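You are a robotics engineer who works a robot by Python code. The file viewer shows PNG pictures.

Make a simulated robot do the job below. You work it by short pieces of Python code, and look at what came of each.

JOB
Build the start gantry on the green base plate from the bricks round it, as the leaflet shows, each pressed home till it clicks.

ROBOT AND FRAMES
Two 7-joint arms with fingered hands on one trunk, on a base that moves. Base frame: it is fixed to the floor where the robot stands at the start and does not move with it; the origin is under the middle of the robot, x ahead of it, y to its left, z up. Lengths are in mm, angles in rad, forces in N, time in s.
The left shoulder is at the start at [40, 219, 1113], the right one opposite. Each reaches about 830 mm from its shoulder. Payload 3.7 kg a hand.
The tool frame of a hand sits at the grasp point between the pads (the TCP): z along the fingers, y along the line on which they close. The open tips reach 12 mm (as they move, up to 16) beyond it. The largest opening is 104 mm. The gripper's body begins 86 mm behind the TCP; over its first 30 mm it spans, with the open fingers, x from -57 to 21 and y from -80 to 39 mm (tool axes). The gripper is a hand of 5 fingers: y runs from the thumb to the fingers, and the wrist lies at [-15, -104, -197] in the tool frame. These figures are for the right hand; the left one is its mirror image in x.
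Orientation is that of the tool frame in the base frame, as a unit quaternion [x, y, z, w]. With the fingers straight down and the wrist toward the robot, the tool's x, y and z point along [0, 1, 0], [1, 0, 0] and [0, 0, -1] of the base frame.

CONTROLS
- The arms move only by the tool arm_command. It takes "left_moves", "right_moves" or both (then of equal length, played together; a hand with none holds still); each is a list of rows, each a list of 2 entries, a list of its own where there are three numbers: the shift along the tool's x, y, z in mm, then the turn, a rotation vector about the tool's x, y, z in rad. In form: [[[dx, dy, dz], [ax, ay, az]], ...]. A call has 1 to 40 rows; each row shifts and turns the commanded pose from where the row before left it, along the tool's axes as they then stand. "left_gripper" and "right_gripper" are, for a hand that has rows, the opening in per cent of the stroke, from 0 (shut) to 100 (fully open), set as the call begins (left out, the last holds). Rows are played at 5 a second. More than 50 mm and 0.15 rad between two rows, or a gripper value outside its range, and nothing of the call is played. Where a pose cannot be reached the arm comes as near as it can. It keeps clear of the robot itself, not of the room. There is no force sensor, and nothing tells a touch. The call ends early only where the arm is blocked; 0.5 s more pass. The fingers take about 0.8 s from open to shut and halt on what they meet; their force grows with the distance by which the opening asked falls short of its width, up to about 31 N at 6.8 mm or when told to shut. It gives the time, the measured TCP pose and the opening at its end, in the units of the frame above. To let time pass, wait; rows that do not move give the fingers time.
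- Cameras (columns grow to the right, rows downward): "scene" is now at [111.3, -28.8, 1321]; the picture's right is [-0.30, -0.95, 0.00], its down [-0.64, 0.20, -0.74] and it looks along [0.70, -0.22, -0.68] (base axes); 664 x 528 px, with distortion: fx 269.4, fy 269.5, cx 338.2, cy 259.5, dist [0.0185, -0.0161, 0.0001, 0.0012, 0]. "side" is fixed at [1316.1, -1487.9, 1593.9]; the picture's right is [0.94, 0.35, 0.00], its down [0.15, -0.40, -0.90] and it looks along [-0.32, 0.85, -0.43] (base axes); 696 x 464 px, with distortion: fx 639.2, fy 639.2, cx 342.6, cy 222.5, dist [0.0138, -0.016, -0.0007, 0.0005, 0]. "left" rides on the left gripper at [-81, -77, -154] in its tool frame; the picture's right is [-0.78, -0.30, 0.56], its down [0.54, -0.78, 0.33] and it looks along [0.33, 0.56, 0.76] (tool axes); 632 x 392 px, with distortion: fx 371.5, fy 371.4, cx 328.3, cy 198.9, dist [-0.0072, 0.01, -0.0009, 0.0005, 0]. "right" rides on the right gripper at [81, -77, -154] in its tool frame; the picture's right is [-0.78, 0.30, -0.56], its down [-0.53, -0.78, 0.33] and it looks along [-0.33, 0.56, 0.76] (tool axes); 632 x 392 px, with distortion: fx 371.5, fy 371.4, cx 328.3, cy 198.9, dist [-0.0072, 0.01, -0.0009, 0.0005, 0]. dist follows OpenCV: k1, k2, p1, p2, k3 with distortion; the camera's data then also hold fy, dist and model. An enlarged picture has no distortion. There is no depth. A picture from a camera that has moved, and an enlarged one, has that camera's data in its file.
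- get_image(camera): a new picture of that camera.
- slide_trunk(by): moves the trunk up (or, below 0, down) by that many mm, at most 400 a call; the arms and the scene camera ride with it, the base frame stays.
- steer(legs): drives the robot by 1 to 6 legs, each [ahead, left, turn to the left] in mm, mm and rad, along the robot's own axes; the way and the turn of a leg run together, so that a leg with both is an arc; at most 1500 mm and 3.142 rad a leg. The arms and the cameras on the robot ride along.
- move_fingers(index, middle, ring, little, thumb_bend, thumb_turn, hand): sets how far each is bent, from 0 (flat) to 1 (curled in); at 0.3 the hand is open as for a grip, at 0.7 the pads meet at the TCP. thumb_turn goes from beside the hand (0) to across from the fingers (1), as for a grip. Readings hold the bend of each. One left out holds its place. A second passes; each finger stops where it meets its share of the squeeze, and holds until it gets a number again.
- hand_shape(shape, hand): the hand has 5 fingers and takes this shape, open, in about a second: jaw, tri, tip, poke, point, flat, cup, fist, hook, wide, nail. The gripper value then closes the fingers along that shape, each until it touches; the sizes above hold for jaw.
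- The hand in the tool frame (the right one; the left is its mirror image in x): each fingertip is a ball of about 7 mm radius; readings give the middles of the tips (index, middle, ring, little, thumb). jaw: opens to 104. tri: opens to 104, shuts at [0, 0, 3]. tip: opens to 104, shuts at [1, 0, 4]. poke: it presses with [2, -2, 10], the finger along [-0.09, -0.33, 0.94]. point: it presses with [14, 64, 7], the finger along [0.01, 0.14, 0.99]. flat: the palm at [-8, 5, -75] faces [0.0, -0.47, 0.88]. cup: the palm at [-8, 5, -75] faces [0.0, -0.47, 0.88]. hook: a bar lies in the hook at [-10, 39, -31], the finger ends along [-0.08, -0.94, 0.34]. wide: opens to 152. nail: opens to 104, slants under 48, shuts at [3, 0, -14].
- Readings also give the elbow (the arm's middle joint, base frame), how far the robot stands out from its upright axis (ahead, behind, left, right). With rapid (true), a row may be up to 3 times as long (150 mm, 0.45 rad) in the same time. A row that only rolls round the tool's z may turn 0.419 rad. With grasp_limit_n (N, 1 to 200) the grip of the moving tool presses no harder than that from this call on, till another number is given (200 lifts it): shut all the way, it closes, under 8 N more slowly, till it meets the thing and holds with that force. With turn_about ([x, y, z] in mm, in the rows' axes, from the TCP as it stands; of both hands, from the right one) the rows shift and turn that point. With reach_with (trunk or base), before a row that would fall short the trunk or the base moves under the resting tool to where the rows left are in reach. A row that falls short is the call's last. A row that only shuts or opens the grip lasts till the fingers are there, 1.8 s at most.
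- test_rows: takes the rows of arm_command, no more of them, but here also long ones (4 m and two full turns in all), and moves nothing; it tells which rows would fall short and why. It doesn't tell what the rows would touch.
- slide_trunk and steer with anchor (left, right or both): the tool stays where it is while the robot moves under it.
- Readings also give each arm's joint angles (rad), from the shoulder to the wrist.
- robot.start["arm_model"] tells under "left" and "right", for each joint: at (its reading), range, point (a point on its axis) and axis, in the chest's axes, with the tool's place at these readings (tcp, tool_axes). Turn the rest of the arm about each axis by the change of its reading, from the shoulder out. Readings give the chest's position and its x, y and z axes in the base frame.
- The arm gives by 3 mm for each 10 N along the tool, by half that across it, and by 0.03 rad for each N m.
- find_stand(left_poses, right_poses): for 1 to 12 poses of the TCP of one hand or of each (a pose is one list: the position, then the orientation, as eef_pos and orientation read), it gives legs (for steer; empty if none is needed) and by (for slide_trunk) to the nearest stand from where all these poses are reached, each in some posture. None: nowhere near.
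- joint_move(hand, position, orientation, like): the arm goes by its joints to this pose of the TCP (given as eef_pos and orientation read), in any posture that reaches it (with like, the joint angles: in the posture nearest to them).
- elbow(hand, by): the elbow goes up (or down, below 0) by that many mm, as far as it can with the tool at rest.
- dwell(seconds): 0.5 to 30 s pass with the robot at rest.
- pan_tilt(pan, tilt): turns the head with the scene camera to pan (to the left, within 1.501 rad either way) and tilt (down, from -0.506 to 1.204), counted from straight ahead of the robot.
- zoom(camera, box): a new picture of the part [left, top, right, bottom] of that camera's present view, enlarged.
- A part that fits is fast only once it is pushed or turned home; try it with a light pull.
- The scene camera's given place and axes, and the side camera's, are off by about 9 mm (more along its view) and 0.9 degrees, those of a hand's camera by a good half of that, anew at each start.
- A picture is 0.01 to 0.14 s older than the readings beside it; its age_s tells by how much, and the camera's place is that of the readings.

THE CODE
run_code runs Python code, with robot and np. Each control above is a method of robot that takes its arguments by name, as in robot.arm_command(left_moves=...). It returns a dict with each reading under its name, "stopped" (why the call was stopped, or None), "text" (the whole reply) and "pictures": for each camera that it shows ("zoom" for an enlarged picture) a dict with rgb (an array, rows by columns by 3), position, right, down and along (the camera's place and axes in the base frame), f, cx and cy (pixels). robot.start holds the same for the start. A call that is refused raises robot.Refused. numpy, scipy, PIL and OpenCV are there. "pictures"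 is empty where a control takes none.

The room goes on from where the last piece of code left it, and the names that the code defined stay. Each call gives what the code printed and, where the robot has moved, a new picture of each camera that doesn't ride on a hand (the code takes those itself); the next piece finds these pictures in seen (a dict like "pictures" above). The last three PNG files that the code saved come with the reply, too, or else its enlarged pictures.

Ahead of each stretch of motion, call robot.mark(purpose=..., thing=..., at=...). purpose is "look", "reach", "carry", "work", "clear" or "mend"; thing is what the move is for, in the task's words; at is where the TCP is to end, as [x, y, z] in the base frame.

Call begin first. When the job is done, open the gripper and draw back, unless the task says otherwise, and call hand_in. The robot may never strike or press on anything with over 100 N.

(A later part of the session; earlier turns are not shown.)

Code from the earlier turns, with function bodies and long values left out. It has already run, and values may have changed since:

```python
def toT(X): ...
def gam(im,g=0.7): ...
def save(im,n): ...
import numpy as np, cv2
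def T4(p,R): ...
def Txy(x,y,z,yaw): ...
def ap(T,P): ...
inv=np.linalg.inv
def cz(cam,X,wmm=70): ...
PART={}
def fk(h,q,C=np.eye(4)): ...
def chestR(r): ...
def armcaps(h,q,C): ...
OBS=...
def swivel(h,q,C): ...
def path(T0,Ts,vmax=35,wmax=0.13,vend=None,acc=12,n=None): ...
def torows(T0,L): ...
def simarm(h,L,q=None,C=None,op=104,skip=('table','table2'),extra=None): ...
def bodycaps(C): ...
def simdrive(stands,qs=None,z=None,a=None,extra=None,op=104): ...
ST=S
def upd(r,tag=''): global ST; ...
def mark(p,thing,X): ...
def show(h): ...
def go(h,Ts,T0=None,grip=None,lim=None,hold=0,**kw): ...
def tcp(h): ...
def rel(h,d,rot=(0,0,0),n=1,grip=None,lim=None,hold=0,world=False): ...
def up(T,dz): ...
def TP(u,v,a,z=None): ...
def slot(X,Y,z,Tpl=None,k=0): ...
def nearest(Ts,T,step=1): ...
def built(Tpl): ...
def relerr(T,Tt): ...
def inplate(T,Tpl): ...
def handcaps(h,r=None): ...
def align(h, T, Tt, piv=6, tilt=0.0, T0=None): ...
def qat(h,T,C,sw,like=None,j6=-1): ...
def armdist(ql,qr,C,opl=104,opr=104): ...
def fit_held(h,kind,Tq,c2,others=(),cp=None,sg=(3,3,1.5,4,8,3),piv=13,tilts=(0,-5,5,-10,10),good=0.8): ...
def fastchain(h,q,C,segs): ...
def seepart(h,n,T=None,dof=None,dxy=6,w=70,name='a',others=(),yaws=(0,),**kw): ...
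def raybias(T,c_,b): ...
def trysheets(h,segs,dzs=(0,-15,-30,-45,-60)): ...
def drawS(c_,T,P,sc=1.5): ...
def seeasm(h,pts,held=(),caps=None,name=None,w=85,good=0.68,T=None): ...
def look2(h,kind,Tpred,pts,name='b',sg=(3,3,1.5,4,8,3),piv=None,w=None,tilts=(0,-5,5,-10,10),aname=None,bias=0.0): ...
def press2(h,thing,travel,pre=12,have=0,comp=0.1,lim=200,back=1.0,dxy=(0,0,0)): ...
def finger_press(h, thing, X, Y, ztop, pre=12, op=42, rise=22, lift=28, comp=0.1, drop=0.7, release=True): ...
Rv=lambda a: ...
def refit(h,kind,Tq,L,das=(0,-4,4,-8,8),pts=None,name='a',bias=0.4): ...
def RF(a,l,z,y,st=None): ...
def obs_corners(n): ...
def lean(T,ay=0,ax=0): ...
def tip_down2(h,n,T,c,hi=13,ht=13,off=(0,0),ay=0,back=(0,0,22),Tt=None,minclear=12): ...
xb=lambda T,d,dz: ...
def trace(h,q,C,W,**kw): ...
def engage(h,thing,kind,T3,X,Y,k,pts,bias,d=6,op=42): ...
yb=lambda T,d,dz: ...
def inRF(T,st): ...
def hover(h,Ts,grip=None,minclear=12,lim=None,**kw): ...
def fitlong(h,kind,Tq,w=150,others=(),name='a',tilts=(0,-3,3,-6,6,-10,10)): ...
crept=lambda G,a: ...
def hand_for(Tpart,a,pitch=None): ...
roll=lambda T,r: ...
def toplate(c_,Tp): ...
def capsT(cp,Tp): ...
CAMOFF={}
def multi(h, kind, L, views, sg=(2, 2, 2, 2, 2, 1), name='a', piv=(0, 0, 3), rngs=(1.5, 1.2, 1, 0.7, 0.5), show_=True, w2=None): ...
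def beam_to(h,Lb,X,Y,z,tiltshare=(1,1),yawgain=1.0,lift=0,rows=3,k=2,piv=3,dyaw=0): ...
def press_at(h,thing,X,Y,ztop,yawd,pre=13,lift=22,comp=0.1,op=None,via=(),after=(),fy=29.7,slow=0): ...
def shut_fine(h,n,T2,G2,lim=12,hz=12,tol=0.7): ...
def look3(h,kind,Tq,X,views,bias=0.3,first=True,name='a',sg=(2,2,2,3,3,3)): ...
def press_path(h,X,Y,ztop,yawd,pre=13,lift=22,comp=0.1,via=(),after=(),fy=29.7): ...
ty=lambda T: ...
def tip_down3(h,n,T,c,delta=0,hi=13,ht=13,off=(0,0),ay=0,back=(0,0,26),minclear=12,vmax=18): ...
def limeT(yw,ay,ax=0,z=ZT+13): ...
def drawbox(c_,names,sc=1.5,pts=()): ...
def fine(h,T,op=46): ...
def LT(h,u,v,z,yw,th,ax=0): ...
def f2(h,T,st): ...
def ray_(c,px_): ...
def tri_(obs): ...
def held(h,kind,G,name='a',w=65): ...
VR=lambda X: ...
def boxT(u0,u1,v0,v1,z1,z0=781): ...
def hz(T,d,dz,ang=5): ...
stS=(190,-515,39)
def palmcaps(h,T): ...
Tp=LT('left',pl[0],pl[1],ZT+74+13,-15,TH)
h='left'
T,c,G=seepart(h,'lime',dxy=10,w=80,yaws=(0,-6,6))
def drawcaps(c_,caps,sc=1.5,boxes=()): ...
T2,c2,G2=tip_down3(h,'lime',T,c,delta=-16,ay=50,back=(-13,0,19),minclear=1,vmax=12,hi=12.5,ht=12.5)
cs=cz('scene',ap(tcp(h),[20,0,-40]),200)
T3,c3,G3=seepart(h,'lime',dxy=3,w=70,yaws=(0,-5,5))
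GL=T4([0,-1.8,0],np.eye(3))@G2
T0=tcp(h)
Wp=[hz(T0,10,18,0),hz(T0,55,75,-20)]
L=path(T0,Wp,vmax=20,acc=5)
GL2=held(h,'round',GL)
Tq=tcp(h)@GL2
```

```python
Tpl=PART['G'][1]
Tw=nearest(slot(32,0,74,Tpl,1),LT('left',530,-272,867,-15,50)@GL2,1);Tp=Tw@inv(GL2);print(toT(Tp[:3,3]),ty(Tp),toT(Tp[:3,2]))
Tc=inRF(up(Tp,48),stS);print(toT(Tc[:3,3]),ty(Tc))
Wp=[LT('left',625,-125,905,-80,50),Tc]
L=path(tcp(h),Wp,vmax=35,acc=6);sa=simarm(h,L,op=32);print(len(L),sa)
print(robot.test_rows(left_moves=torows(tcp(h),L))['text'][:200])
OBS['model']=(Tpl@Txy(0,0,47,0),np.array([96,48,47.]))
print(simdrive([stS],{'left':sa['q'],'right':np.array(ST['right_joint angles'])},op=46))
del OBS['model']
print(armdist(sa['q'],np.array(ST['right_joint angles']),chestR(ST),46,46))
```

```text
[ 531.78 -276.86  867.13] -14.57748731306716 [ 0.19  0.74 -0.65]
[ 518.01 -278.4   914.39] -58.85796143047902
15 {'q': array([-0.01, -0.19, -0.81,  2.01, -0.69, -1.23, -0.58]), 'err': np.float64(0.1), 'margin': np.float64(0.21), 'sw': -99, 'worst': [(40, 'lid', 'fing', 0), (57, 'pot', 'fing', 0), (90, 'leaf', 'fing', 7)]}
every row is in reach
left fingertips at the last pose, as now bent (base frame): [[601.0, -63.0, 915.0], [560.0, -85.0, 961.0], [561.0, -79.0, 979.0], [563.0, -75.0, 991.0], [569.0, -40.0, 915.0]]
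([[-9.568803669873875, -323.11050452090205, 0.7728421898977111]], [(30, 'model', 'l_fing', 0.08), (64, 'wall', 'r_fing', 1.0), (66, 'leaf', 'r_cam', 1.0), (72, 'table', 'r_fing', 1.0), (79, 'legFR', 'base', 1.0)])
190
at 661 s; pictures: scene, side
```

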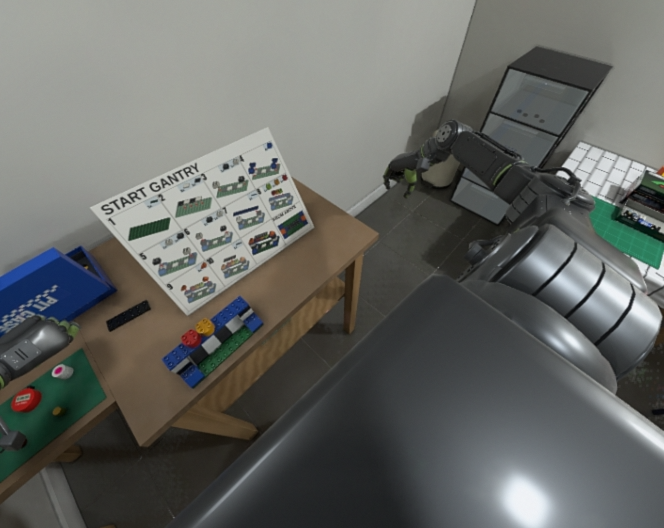

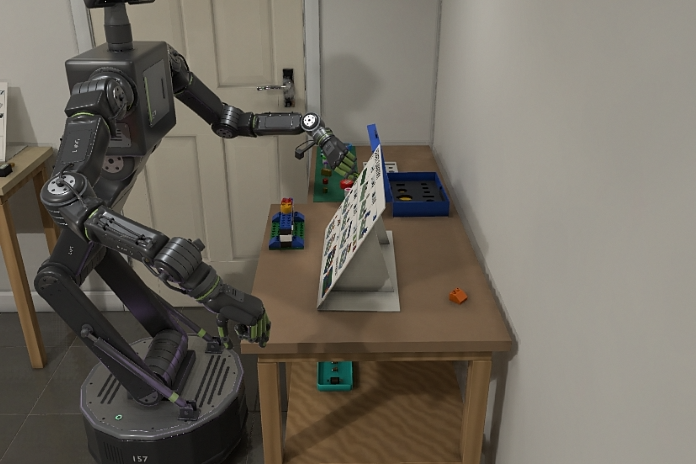

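```python
C0=chestR(ST)
def selfclear(h,q):
    A=[x for x in armcaps(h,q,C0) if x[0] not in('sh','up')];B=bodycaps(C0);t=np.linspace(0,1,8)[:,None];o=[]
    for n,a,b,r in A:
        for m,c_,d,s in B:
            o.append((round(np.linalg.norm((a+t*(b-a))[:,None]-(c_+t*(d-c_))[None],axis=2).min()-r-s),n,m))
    return sorted(o)[:3]
print([(x[0],ap(inv(C0),x[1]).round(),ap(inv(C0),x[2]).round(),x[3]) for x in bodycaps(C0)])
for sw in (-99,-85,-70,-55):
    q=qat(h,Tc,C0,sw) if sw>-99 else sa['q'];print(sw,ap(inv(C0),fk(h,q,C0)[1][3]).round(),selfclear(h,q))
```

```text
[('base', array([  195.,    -0., -1151.]), array([  195.,    -0., -1041.]), 62), ('base', array([  180.,    75., -1151.]), array([  180.,    75., -1041.]), 62), ('base', array([  138.,   138., -1151.]), array([  138.,   138., -1041.]), 62), ('base', array([   75.,   180., -1151.]), array([   75.,   180., -1041.]), 62), ('base', array([    0.,   195., -1151.]), array([    0.,   195., -1041.]), 62), ('base', array([  -75.,   180., -1151.]), array([  -75.,   180., -1041.]), 62), ('base', array([ -138.,   138., -1151.]), array([ -138.,   138., -1041.]), 62), ('base', array([ -180.,    75., -1151.]), array([ -180.,    75., -1041.]), 62), ('base', array([ -195.,    -0., -1151.]), array([ -195.,    -0., -1041.]), 62), ('base', array([ -180.,   -75., -1151.]), array([ -180.,   -75., -1041.]), 62), ('base', array([ -138.,  -138., -1151.]), array([ -138.,  -138., -1041.]), 62), ('base', array([  -75.,  -180., -1151.]), array([  -75.,  -180., -1041.]), 62), ('base', array([   -0.,  -195., -1151.]), array([   -0.,  -195., -1041.]), 62), ('base', array([   75.,  -180., -1151.]), array([   75.,  -180., -1041.]), 62), ('base', array([  138.,  -138., -1151.]), array([  138.,  -138., -1041.]), 62), ('base', array([  180.,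   -75., -1151.]), array([  180.,   -75., -1041.]), 62), ('knee', array([  50.,  -90., -931.]), array([-310.,  -90., -601.]), 62), ('knee', array([-310.,  -90., -601.]), array([   0.,  -90., -290.]), 62), ('chest', array([  70.,  -90., -220.]), array([ 70., -90.,  10.]), 65), ('chest', array([ -90.,  -90., -220.]), array([-90., -90.,  10.]), 65), ('knee', array([  50.,   90., -931.]), array([-310.,   90., -601.]), 62), ('knee', array([-310.,   90., -601.]), array([  -0.,   90., -290.]), 62), ('chest', array([  70.,   90., -220.]), array([70., 90., 10.]), 65), ('chest', array([ -90.,   90., -220.]), array([-90.,  90.,  10.]), 65)]
-99 [  50.  145. -308.] [(-65, 'elb', 'knee'), (-46, 'fore', 'chest'), (-42, 'fore', 'chest')]
-85 [  95.  183. -310.] [(-18, 'fore', 'chest'), (-16, 'fore', 'chest'), (-7, 'elb', 'knee')]
-70 [ 148.  217. -298.] [(15, 'fore', 'chest'), (16, 'fore', 'chest'), (33, 'elb', 'chest')]
-55 [ 201.  243. -271.] [(44, 'fore', 'chest'), (51, 'fore', 'chest'), (58, 'wr', 'chest')]
at 661 s; pictures: none, as the robot has not moved
```

```python
upd(robot.elbow(hand='left',by=65),'el');show(h);print(swivel(h,np.array(ST['left_joint angles']),chestR(ST)))
L=path(tcp(h),Wp,vmax=35,acc=6);sa=simarm(h,L,op=32);print(len(L),sa,selfclear(h,sa['q']))
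print(fastchain(h,np.array(ST['left_joint angles']),chestR(ST),[('c',Wp)]))
r=robot.test_rows(left_moves=torows(tcp(h),L))['text'];print(r[:60])
assert r.startswith('every row') and sa['sw']>-85
go(h,Wp,T0=tcp(h),vmax=35,acc=6);show(h);print(ST['stopped'],swivel(h,np.array(ST['left_joint angles']),chestR(ST)),selfclear(h,np.array(ST['left_joint angles'])))
GL3=held(h,'round',GL2)
```

```text
left tcp [739.59 -34.65 870.5 ] ypr [-94.61  -0.79  49.99] w 24.7 elbow [ 347.78  213.2  1064.9 ] q [ 0.75  0.83 -0.97  1.38  1.72 -0.49 -1.86] chest [ 107.7  -210.56   -5.28] 1221.9 t 662.7
-16.360744738303197
15 {'q': array([ 0.31,  0.04, -1.08,  2.  , -0.52, -1.48, -0.22]), 'err': np.float64(0.1), 'margin': np.float64(0.37), 'sw': -71, 'worst': [(39, 'lid', 'fing', 0), (58, 'pot', 'fing', 0), (90, 'leaf', 'fing', 7)]} [(14, 'fore', 'chest'), (14, 'fore', 'chest'), (32, 'elb', 'chest')]
([('c', 'J4', 0.37, 'j6', 0.37, 'sw', -71)], array([ 0.31,  0.04, -1.07,  2.  , -0.52, -1.48, -0.22]))
every row is in reach
left fingertips at the last pose, as n
left tcp [ 517.23 -277.09  917.2 ] ypr [-58.91  -0.18  49.53] w 25.2 elbow [266.26  -7.59 921.7 ] q [ 0.29  0.04 -1.06  2.02 -0.53 -1.48 -0.25] chest [ 106.62 -212.6    -5.28] 1221.5 t 666.2
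None -72.16227689857496 [(9, 'fore', 'chest'), (10, 'fore', 'chest'), (29, 'elb', 'chest')]
[(146, 170, 0.079)] slip [ 0.6  -0.45 -0.34  0.43 -0.14 -0.88]
at 666 s; pictures: scene, side, a.png
```

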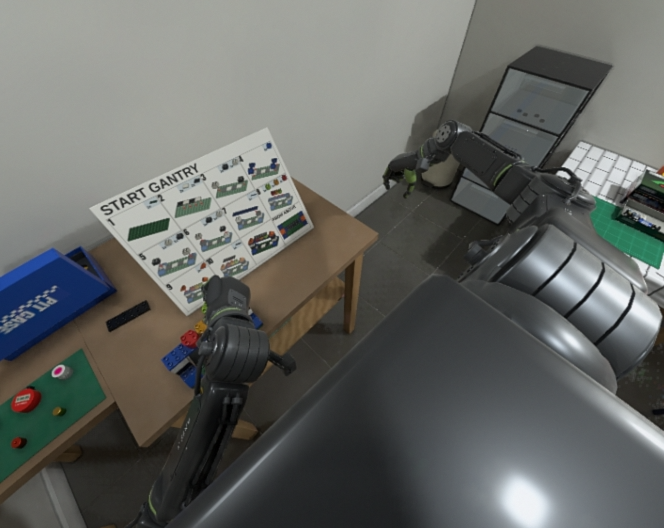

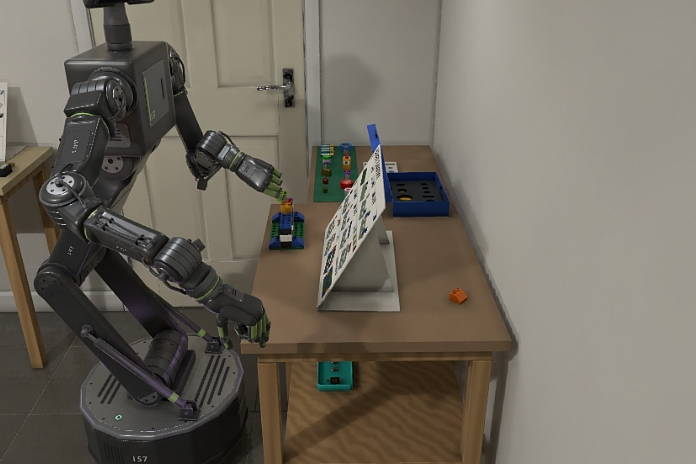

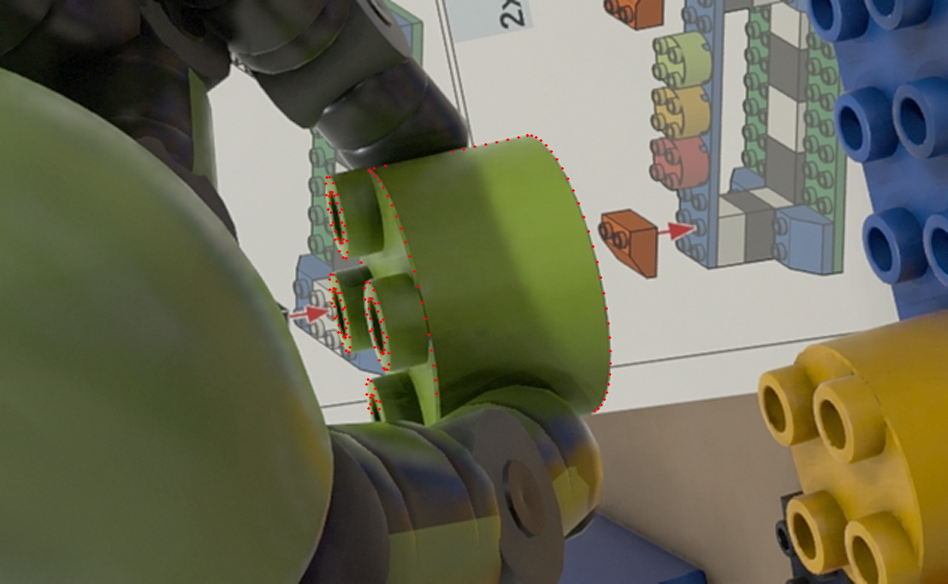

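```python
OBS['model']=(Tpl@Txy(0,0,47,0),np.array([96,48,47.]))
legs,w=simdrive([stS],{'left':np.array(ST['left_joint angles']),'right':np.array(ST['right_joint angles'])},op=46);print(legs,w)
del OBS['model']
assert w[0][0]>25 and w[1][0]>55
upd(robot.steer(legs=legs),'steer');show(h);show('right');print(ST['stopped'])
save(gam(robot.get_image(camera='left')['pictures']['left']['rgb'],0.7),'b')
cs2=cz('side',ap(Tpl,[32,0,80]),160);save(gam(cs2['rgb'],0.7),'a')
cs=cz('scene',ap(Tpl,[32,0,80]),200);save(gam(cs['rgb'],0.7),'c')
```

```text
[[-8.112361197345033, -321.52131956025715, 0.7728422011074291]] [(33, 'model', 'l_fing', 0.0), (65, 'leaf', 'r_cam', 1.0), (65, 'wall', 'r_fing', 1.0), (73, 'table', 'r_fing', 1.0), (79, 'legFR', 'base', 1.0)]
left tcp [ 530.18 -265.2   916.3 ] ypr [-13.95  -0.13  49.74] w 25.2 elbow [ 160.34 -251.71  921.3 ] q [ 0.29  0.04 -1.06  2.02 -0.53 -1.48 -0.25] chest [ 193.26 -508.18   39.74] 1221.7 t 669.1
right tcp [ 925.23 -712.88  860.1 ] ypr [48.55  0.09 -0.13] w 47.2 elbow [ 579.06 -848.58 1104.9 ] q [ 0.17  1.18 -0.11  1.04  1.63 -0.94 -0.78] chest [ 193.26 -508.18   39.74] 1221.7 t 669.1
None
at 669 s; pictures: scene, side, b.png, a.png, c.png
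```

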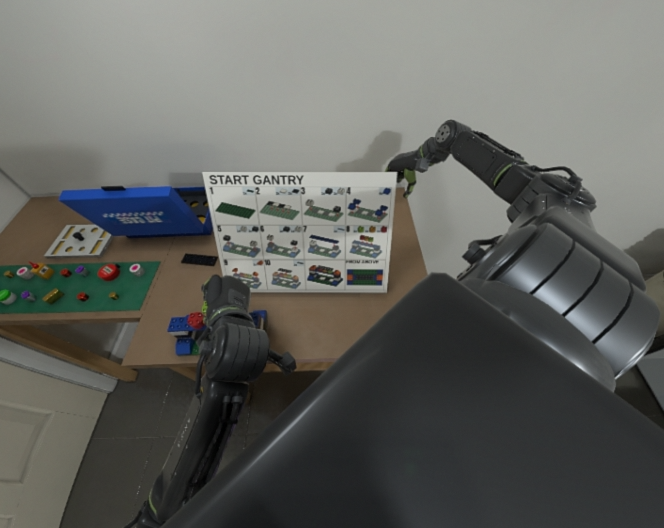

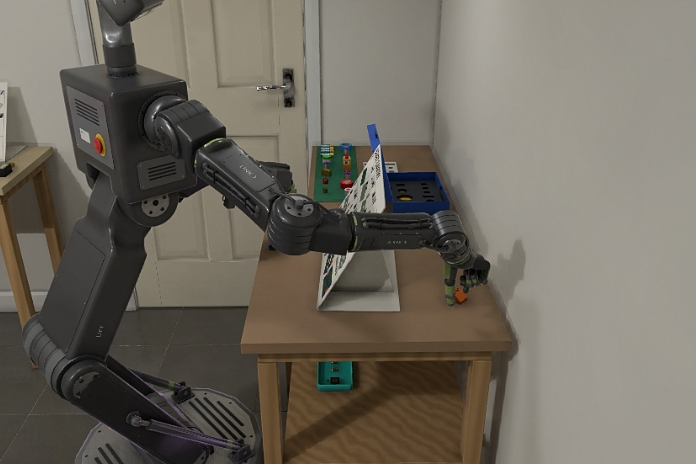

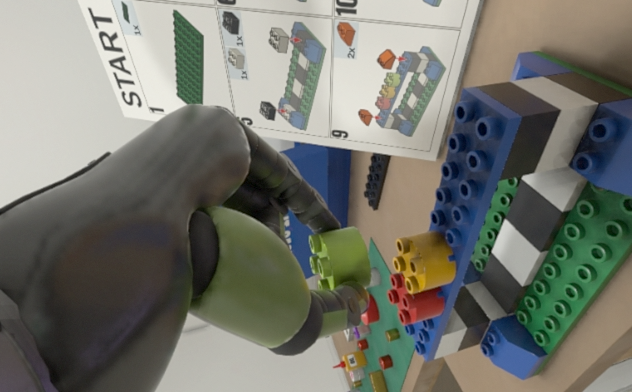

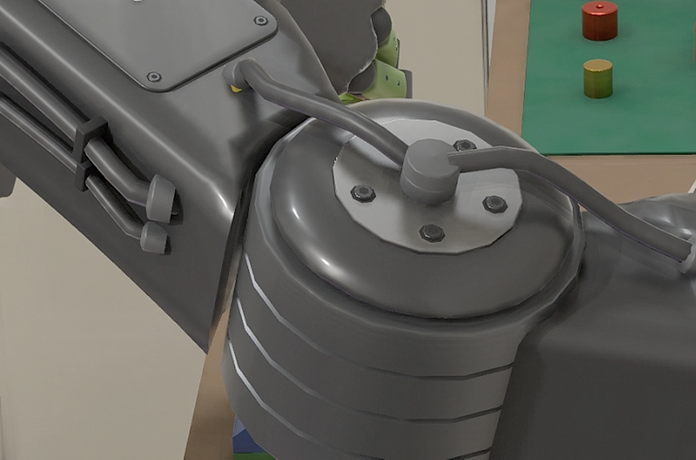

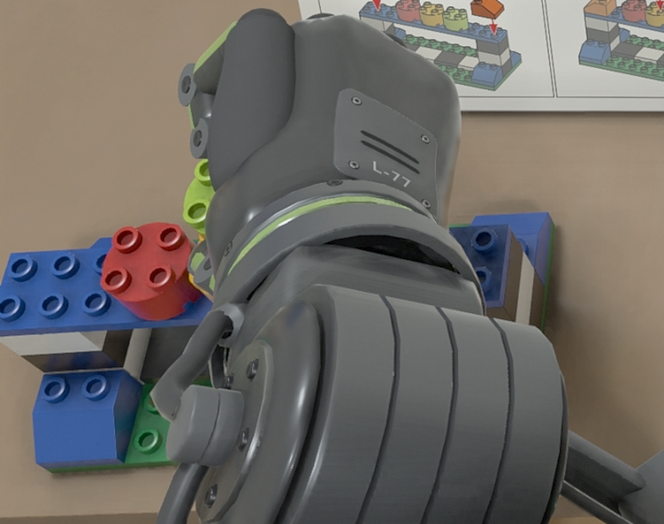

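```python
CAMOFF.pop('scene',None)
Tq=tcp(h)@GL3
Tpl,cams=seeasm(h,[(40,-5,70),(50,-30,20)],held=[('round',Tq)],name='a');PART['G'][1]=Tpl
VL=lambda z=80:{'left':[((32,0,z),55),((50,-15,50),120)],'scene':[((10,0,z+8),60),((-45,-15,50),130)]}
L2=multi(h,'round',inv(Tpl)@Tq,VL(125),sg=(2,2,2,3,3,3),name='b',piv=(0,0,11))
```

```text
asm left [ 530.89 -243.32  779.49] yaw -89.38 tilt [-0.01  0.03] [(988, 1179, 0.096), (1109, 1390, 0.095)] sd [0.06 0.06 0.06 0.03]
  left [ 531.02 -243.21  779.41] -89.36 [(258, 288, 0.073), (1433, 1839, 0.131)]
  scene [ 531.5  -240.06  780.33] -89.38 [(648, 801, 0.084), (751, 952, 0.087)]
round [ 19.45  -1.4  122.53  -0.98  -0.08  -0.2 ] [(132, 175, 0.108), (103, 175, 0.176), (47, 53, 0.045), (47, 53, 0.041)] sd [0.11 0.13 0.07 0.33 0.32 0.64]
at 669 s; pictures: a.png, b.png
```

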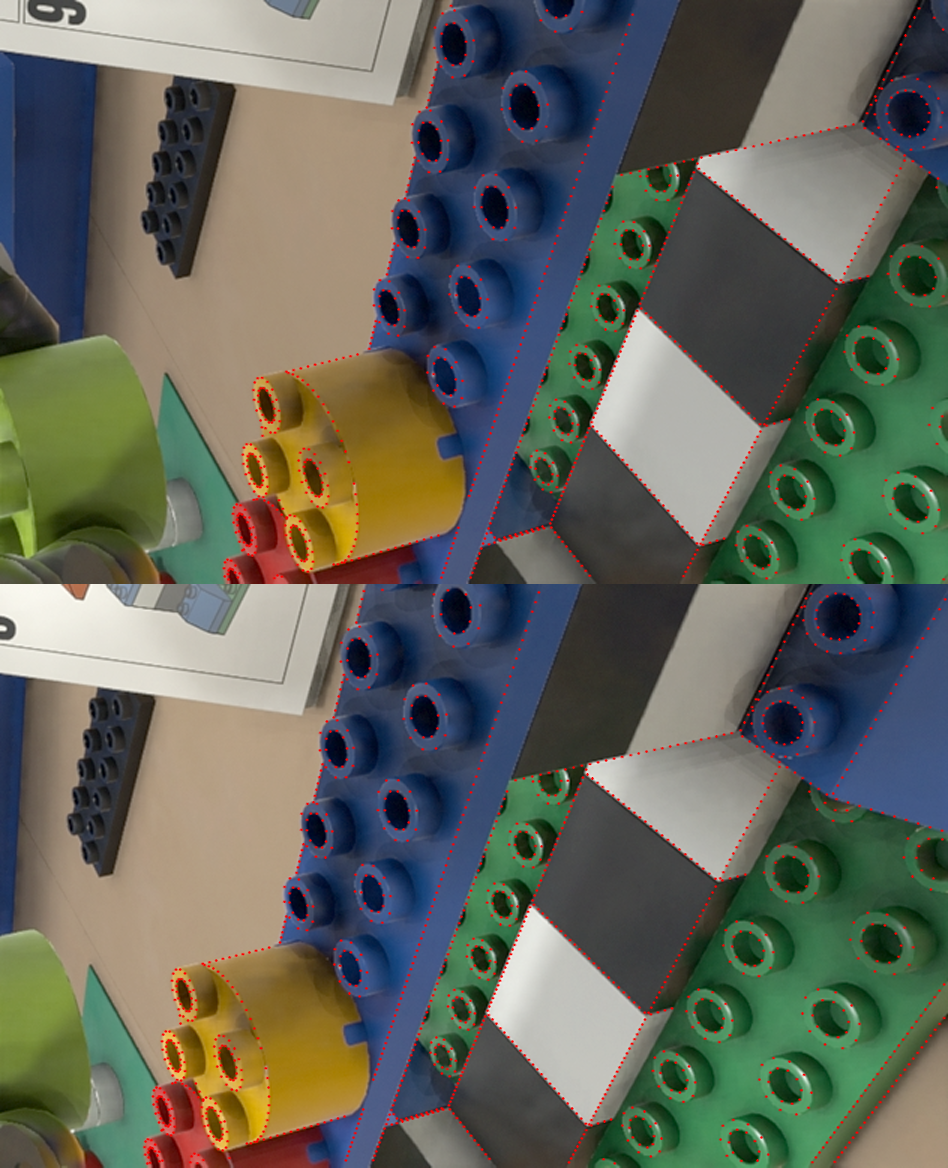

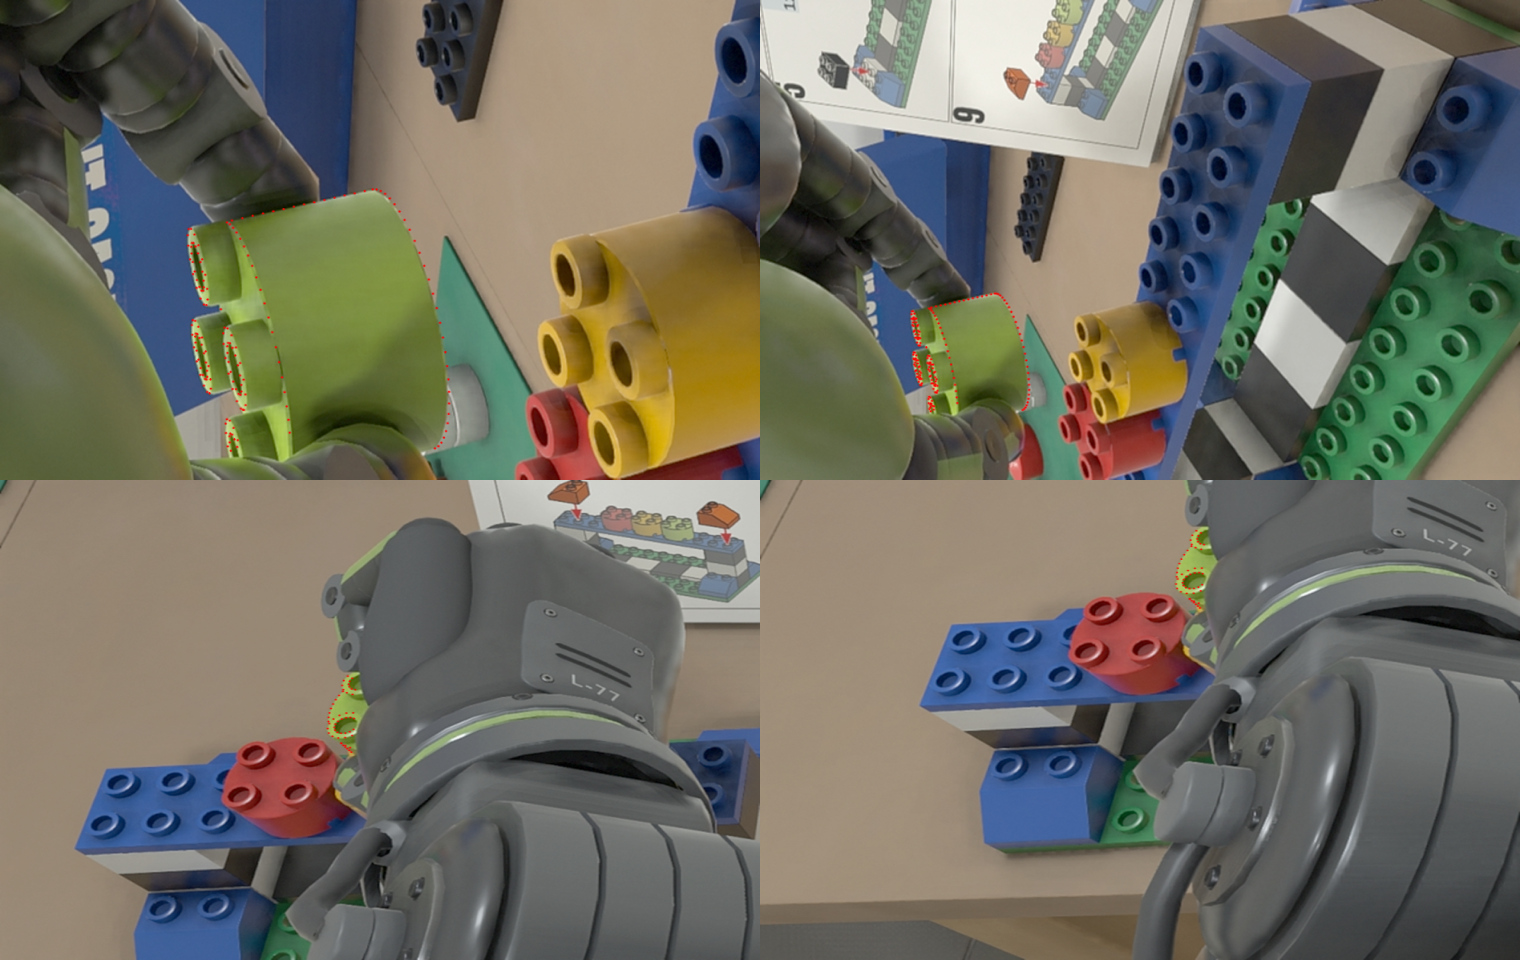

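```python
Tpl=PART['G'][1];T2=Tpl@L2;T0=tcp(h);Gt=inv(T0)@T2
Tt=nearest(slot(35,0,80,Tpl,1),T2,1);Tn=align(h,T2,Tt,tilt=1.0,T0=T0,piv=11)
Tv=up(Tn,22);Tv[:3,3]+=Tpl[:3,0]*1
L=path(T0,[Tv,Tn],vmax=12,acc=4,vend=3);print(len(L),simarm(h,L,op=32))
for X in L: print(ap(inv(Tpl)@X@Gt,[0,0,0]).round(1))
mark('carry','lime round brick',up(Tn,-6)[:3,3])
upd(robot.arm_command(left_moves=torows(T0,L)),'go');show(h)
Tq=tcp(h)@Gt
def lookL(Tq,kind='round',name='b'):
    Tpl,cams=seeasm(h,[(40,-5,70),(50,-30,20)],held=[(kind,Tq)],name=None);PART['G'][1]=Tpl
    T2,st=fit_held(h,kind,Tq,cz(h,ap(Tq,[0,0,10]),65),built(Tpl),handcaps(h),(2,2,1.5,3,4,3),11,(0,-3,3));print('one cam',inplate(T2,Tpl),st)
    L=multi(h,kind,inv(Tpl)@T2,VL(86),sg=(2,2,2,3,3,3),name=name,piv=(0,0,11));return PART['G'][1]@L,PART['G'][1],L
T3,Tpl,L3=lookL(Tq)
```

```text
7 {'q': array([ 0.24,  0.04, -1.11,  1.9 , -0.62, -1.36, -0.12]), 'err': np.float64(0.0), 'margin': np.float64(0.42), 'sw': -74, 'worst': [(92, 'leaf', 'fing', 6), (148, 'supL', 'fing', 0), (212, 'legFL', 'fing', 6)]}
[ 22.4  -1.1 120.5]
[ 28.   -0.7 116. ]
[ 34.5  -0.1 107.9]
[36.   0.  97.9]
[35.8  0.  89.8]
[35.4  0.  83.8]
[35. -0. 80.]
left tcp [ 530.88 -280.48  873.3 ] ypr [-13.89  -0.97  49.78] w 25.2 elbow [ 146.54 -260.21  916.1 ] q [ 0.24  0.05 -1.11  1.92 -0.61 -1.36 -0.13] chest [ 192.34 -509.09   39.74] 1222.9 t 671.0
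asm left [ 530.81 -242.12  779.84] yaw -89.37 tilt [0.07 0.06] [(922, 1159, 0.118), (1202, 1509, 0.111)] sd [0.06 0.06 0.05 0.03]
one cam [34.22  0.76 79.47  0.15  0.14 -0.64] [(156, 174, 0.089)]
  left [ 530.9  -241.97  779.73] -89.37 [(387, 450, 0.086), (1543, 2005, 0.14)]
  scene [ 531.25 -240.25  780.65] -89.38 [(1179, 1424, 0.094), (1163, 1424, 0.097)]
round [35.06  0.12 79.7  -0.01 -0.2  -0.5 ] [(133, 174, 0.104), (114, 174, 0.155), (56, 65, 0.063), (59, 65, 0.085)] sd [0.12 0.13 0.07 0.33 0.33 0.64]
at 671 s; pictures: scene, side, b.png
```

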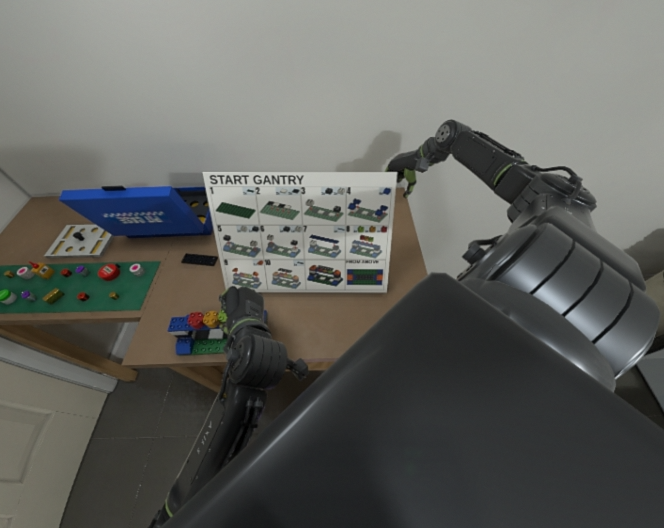

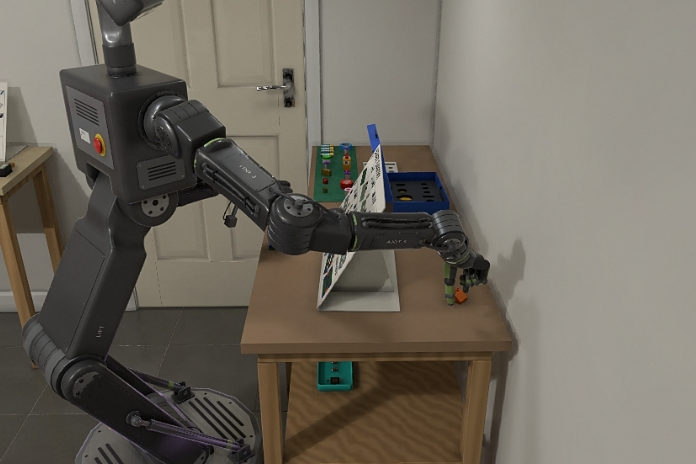

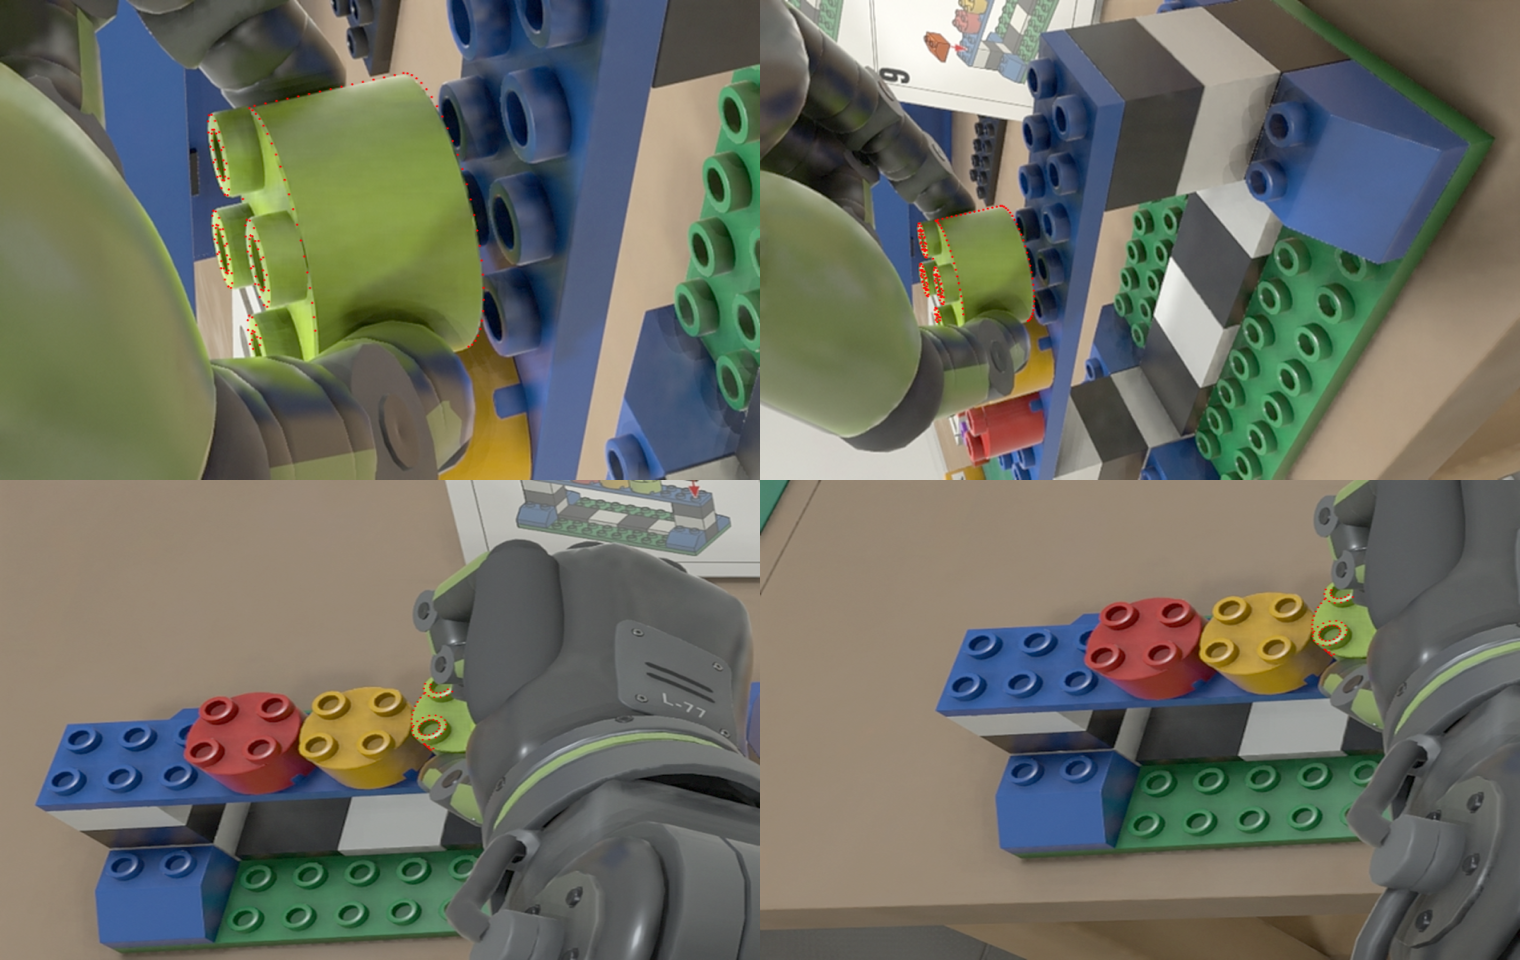

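```python
T0=tcp(h);Gt=inv(T0)@T3;Tt=nearest(slot(32.0,0,73.7,Tpl,1),T3,1);Tn=align(h,T3,Tt,tilt=0.8,T0=T0,piv=11);print(relerr(Tn,T0))
upd(robot.arm_command(left_moves=torows(T0,[up(Tn,4.5),up(Tn,2.5),up(Tn,1.0),Tn])),'go');show(h)
T3,Tpl,L3=lookL(tcp(h)@Gt)
```

```text
[-2.71 -0.95  6.09  0.4   0.17 -0.3 ]
left tcp [ 530.97 -276.93  868.1 ] ypr [-13.27  -1.03  50.24] w 25.2 elbow [ 140.57 -260.72  916.6 ] q [ 0.23  0.06 -1.1   1.9  -0.63 -1.35 -0.12] chest [ 192.34 -509.09   39.74] 1222.9 t 672.1
asm left [ 531.03 -241.89  780.06] yaw -89.49 tilt [0.12 0.02] [(910, 1130, 0.119), (1186, 1465, 0.108)] sd [0.06 0.06 0.05 0.03]
one cam [31.08  0.66 73.72  0.26  0.35 -0.28] [(145, 163, 0.091)]
  left [ 531.14 -241.73  779.98] -89.48 [(355, 408, 0.073), (1537, 1968, 0.136)]
  scene [ 530.67 -239.3   780.72] -89.50 [(1197, 1430, 0.096), (1170, 1430, 0.098)]
round [31.97 -0.12 73.95 -0.11  0.2  -0.13] [(129, 168, 0.115), (109, 168, 0.16), (62, 68, 0.06), (61, 68, 0.105)] sd [0.12 0.13 0.07 0.34 0.34 0.66]
at 672 s; pictures: scene, side, b.png
```

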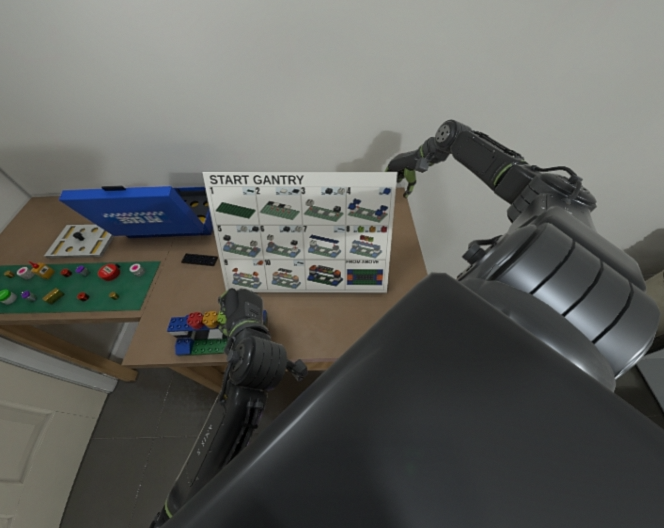

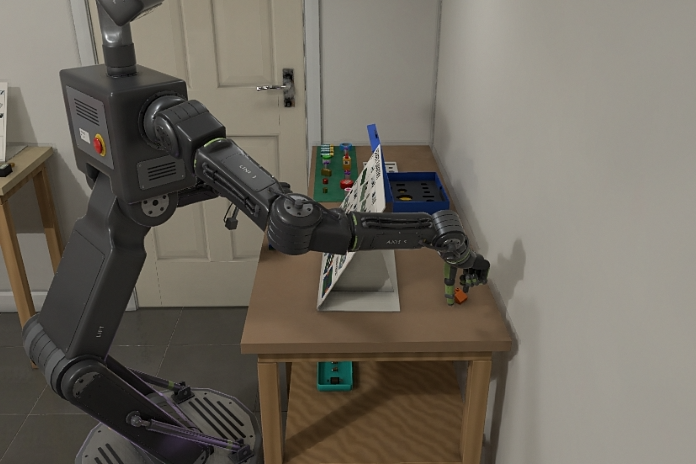

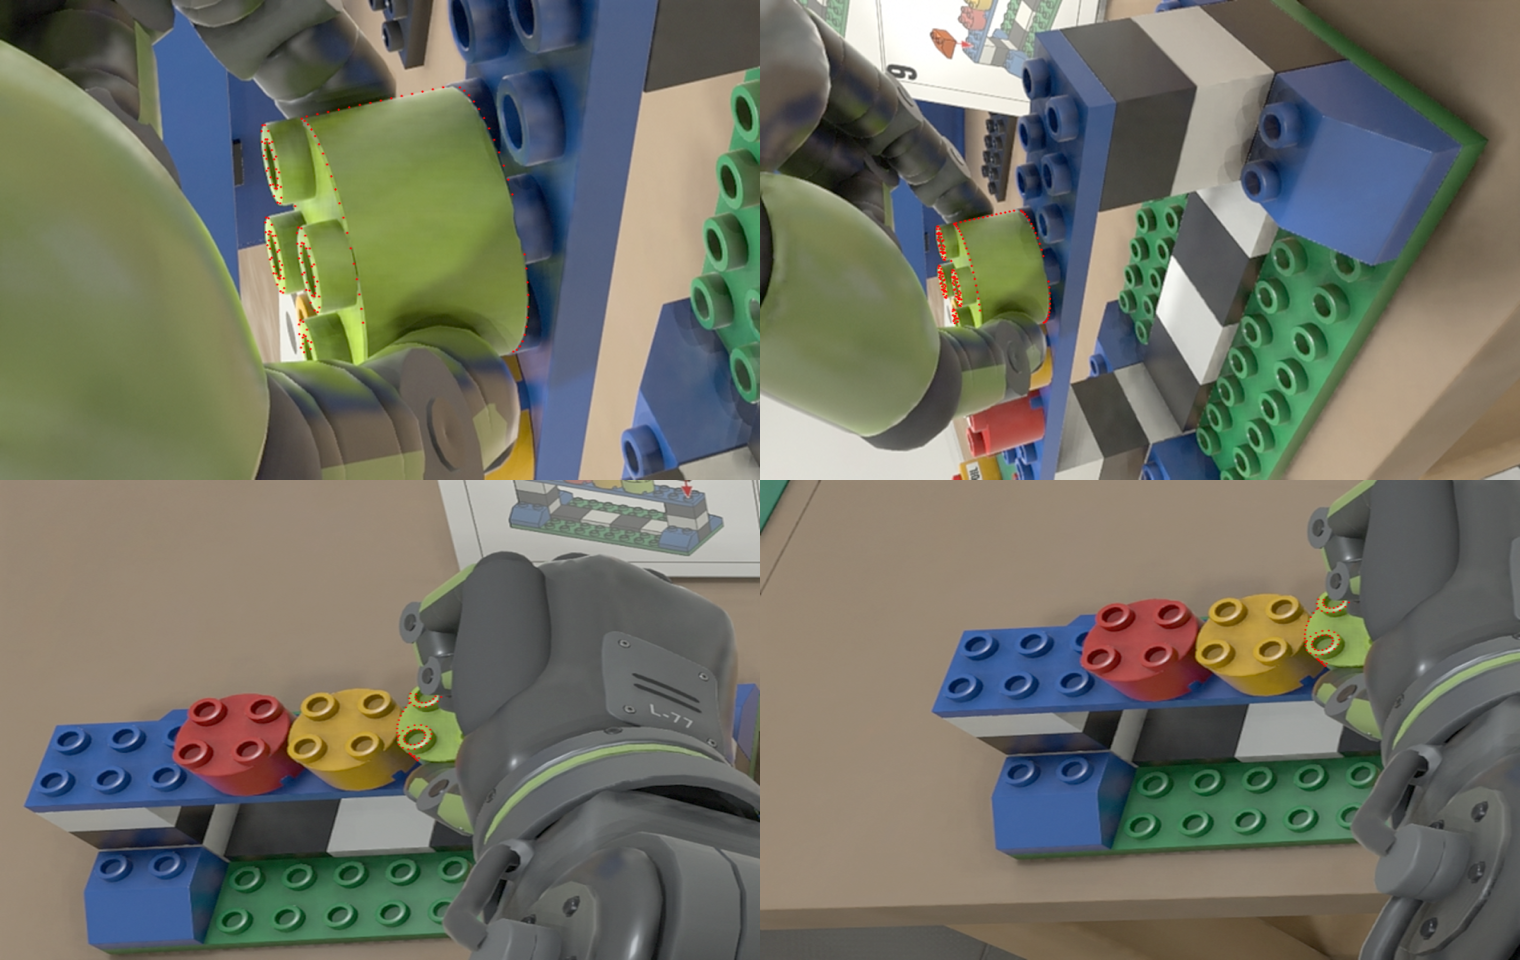

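```python
T0=tcp(h);Gt=inv(T0)@T3;mark('work','lime round brick',up(T0,-1.5)[:3,3])
upd(robot.arm_command(left_moves=torows(T0,[up(T0,-1.5),up(T0,-3),up(T0,-1.5)])),'go');print('went',T0[2,3]-tcp(h)[2,3])
mark('clear','lime round brick',tcp(h)[:3,3])
upd(robot.arm_command(left_moves=[[[0,0,0],[0,0,0]]],left_gripper=42,grasp_limit_n=200),'go');show(h)
T4_,Tpl,L4=lookL(Tpl@Txy(32,0,73.5,0)@T4(np.zeros(3),(inv(Tpl)@T3)[:3,:3]))
```

```text
went 1.4224646596355797
left tcp [ 532.87 -275.78  866.9 ] ypr [-13.27  -1.03  50.24] w 43.5 elbow [ 140.57 -260.72  916.6 ] q [ 0.23  0.06 -1.1   1.9  -0.63 -1.34 -0.11] chest [ 192.34 -509.09   39.74] 1222.9 t 674.1
asm left [ 530.36 -240.95  780.64] yaw -89.38 tilt [ 0.01 -0.09] [(900, 1127, 0.121), (1152, 1407, 0.107)] sd [0.06 0.06 0.05 0.03]
one cam [31.17  0.35 73.44 -0.23  0.31 -0.02] [(169, 206, 0.093)]
  left [ 530.42 -240.89  780.59] -89.38 [(342, 412, 0.084), (1506, 1913, 0.133)]
  scene [ 531.05 -239.35  780.89] -89.40 [(1206, 1405, 0.077), (1206, 1405, 0.073)]
round [31.99 -0.16 73.61 -0.53  0.16 -0.21] [(152, 209, 0.11), (133, 209, 0.151), (69, 76, 0.105), (69, 76, 0.094)] sd [0.12 0.12 0.06 0.3  0.29 0.72]
at 674 s; pictures: scene, side, b.png
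```

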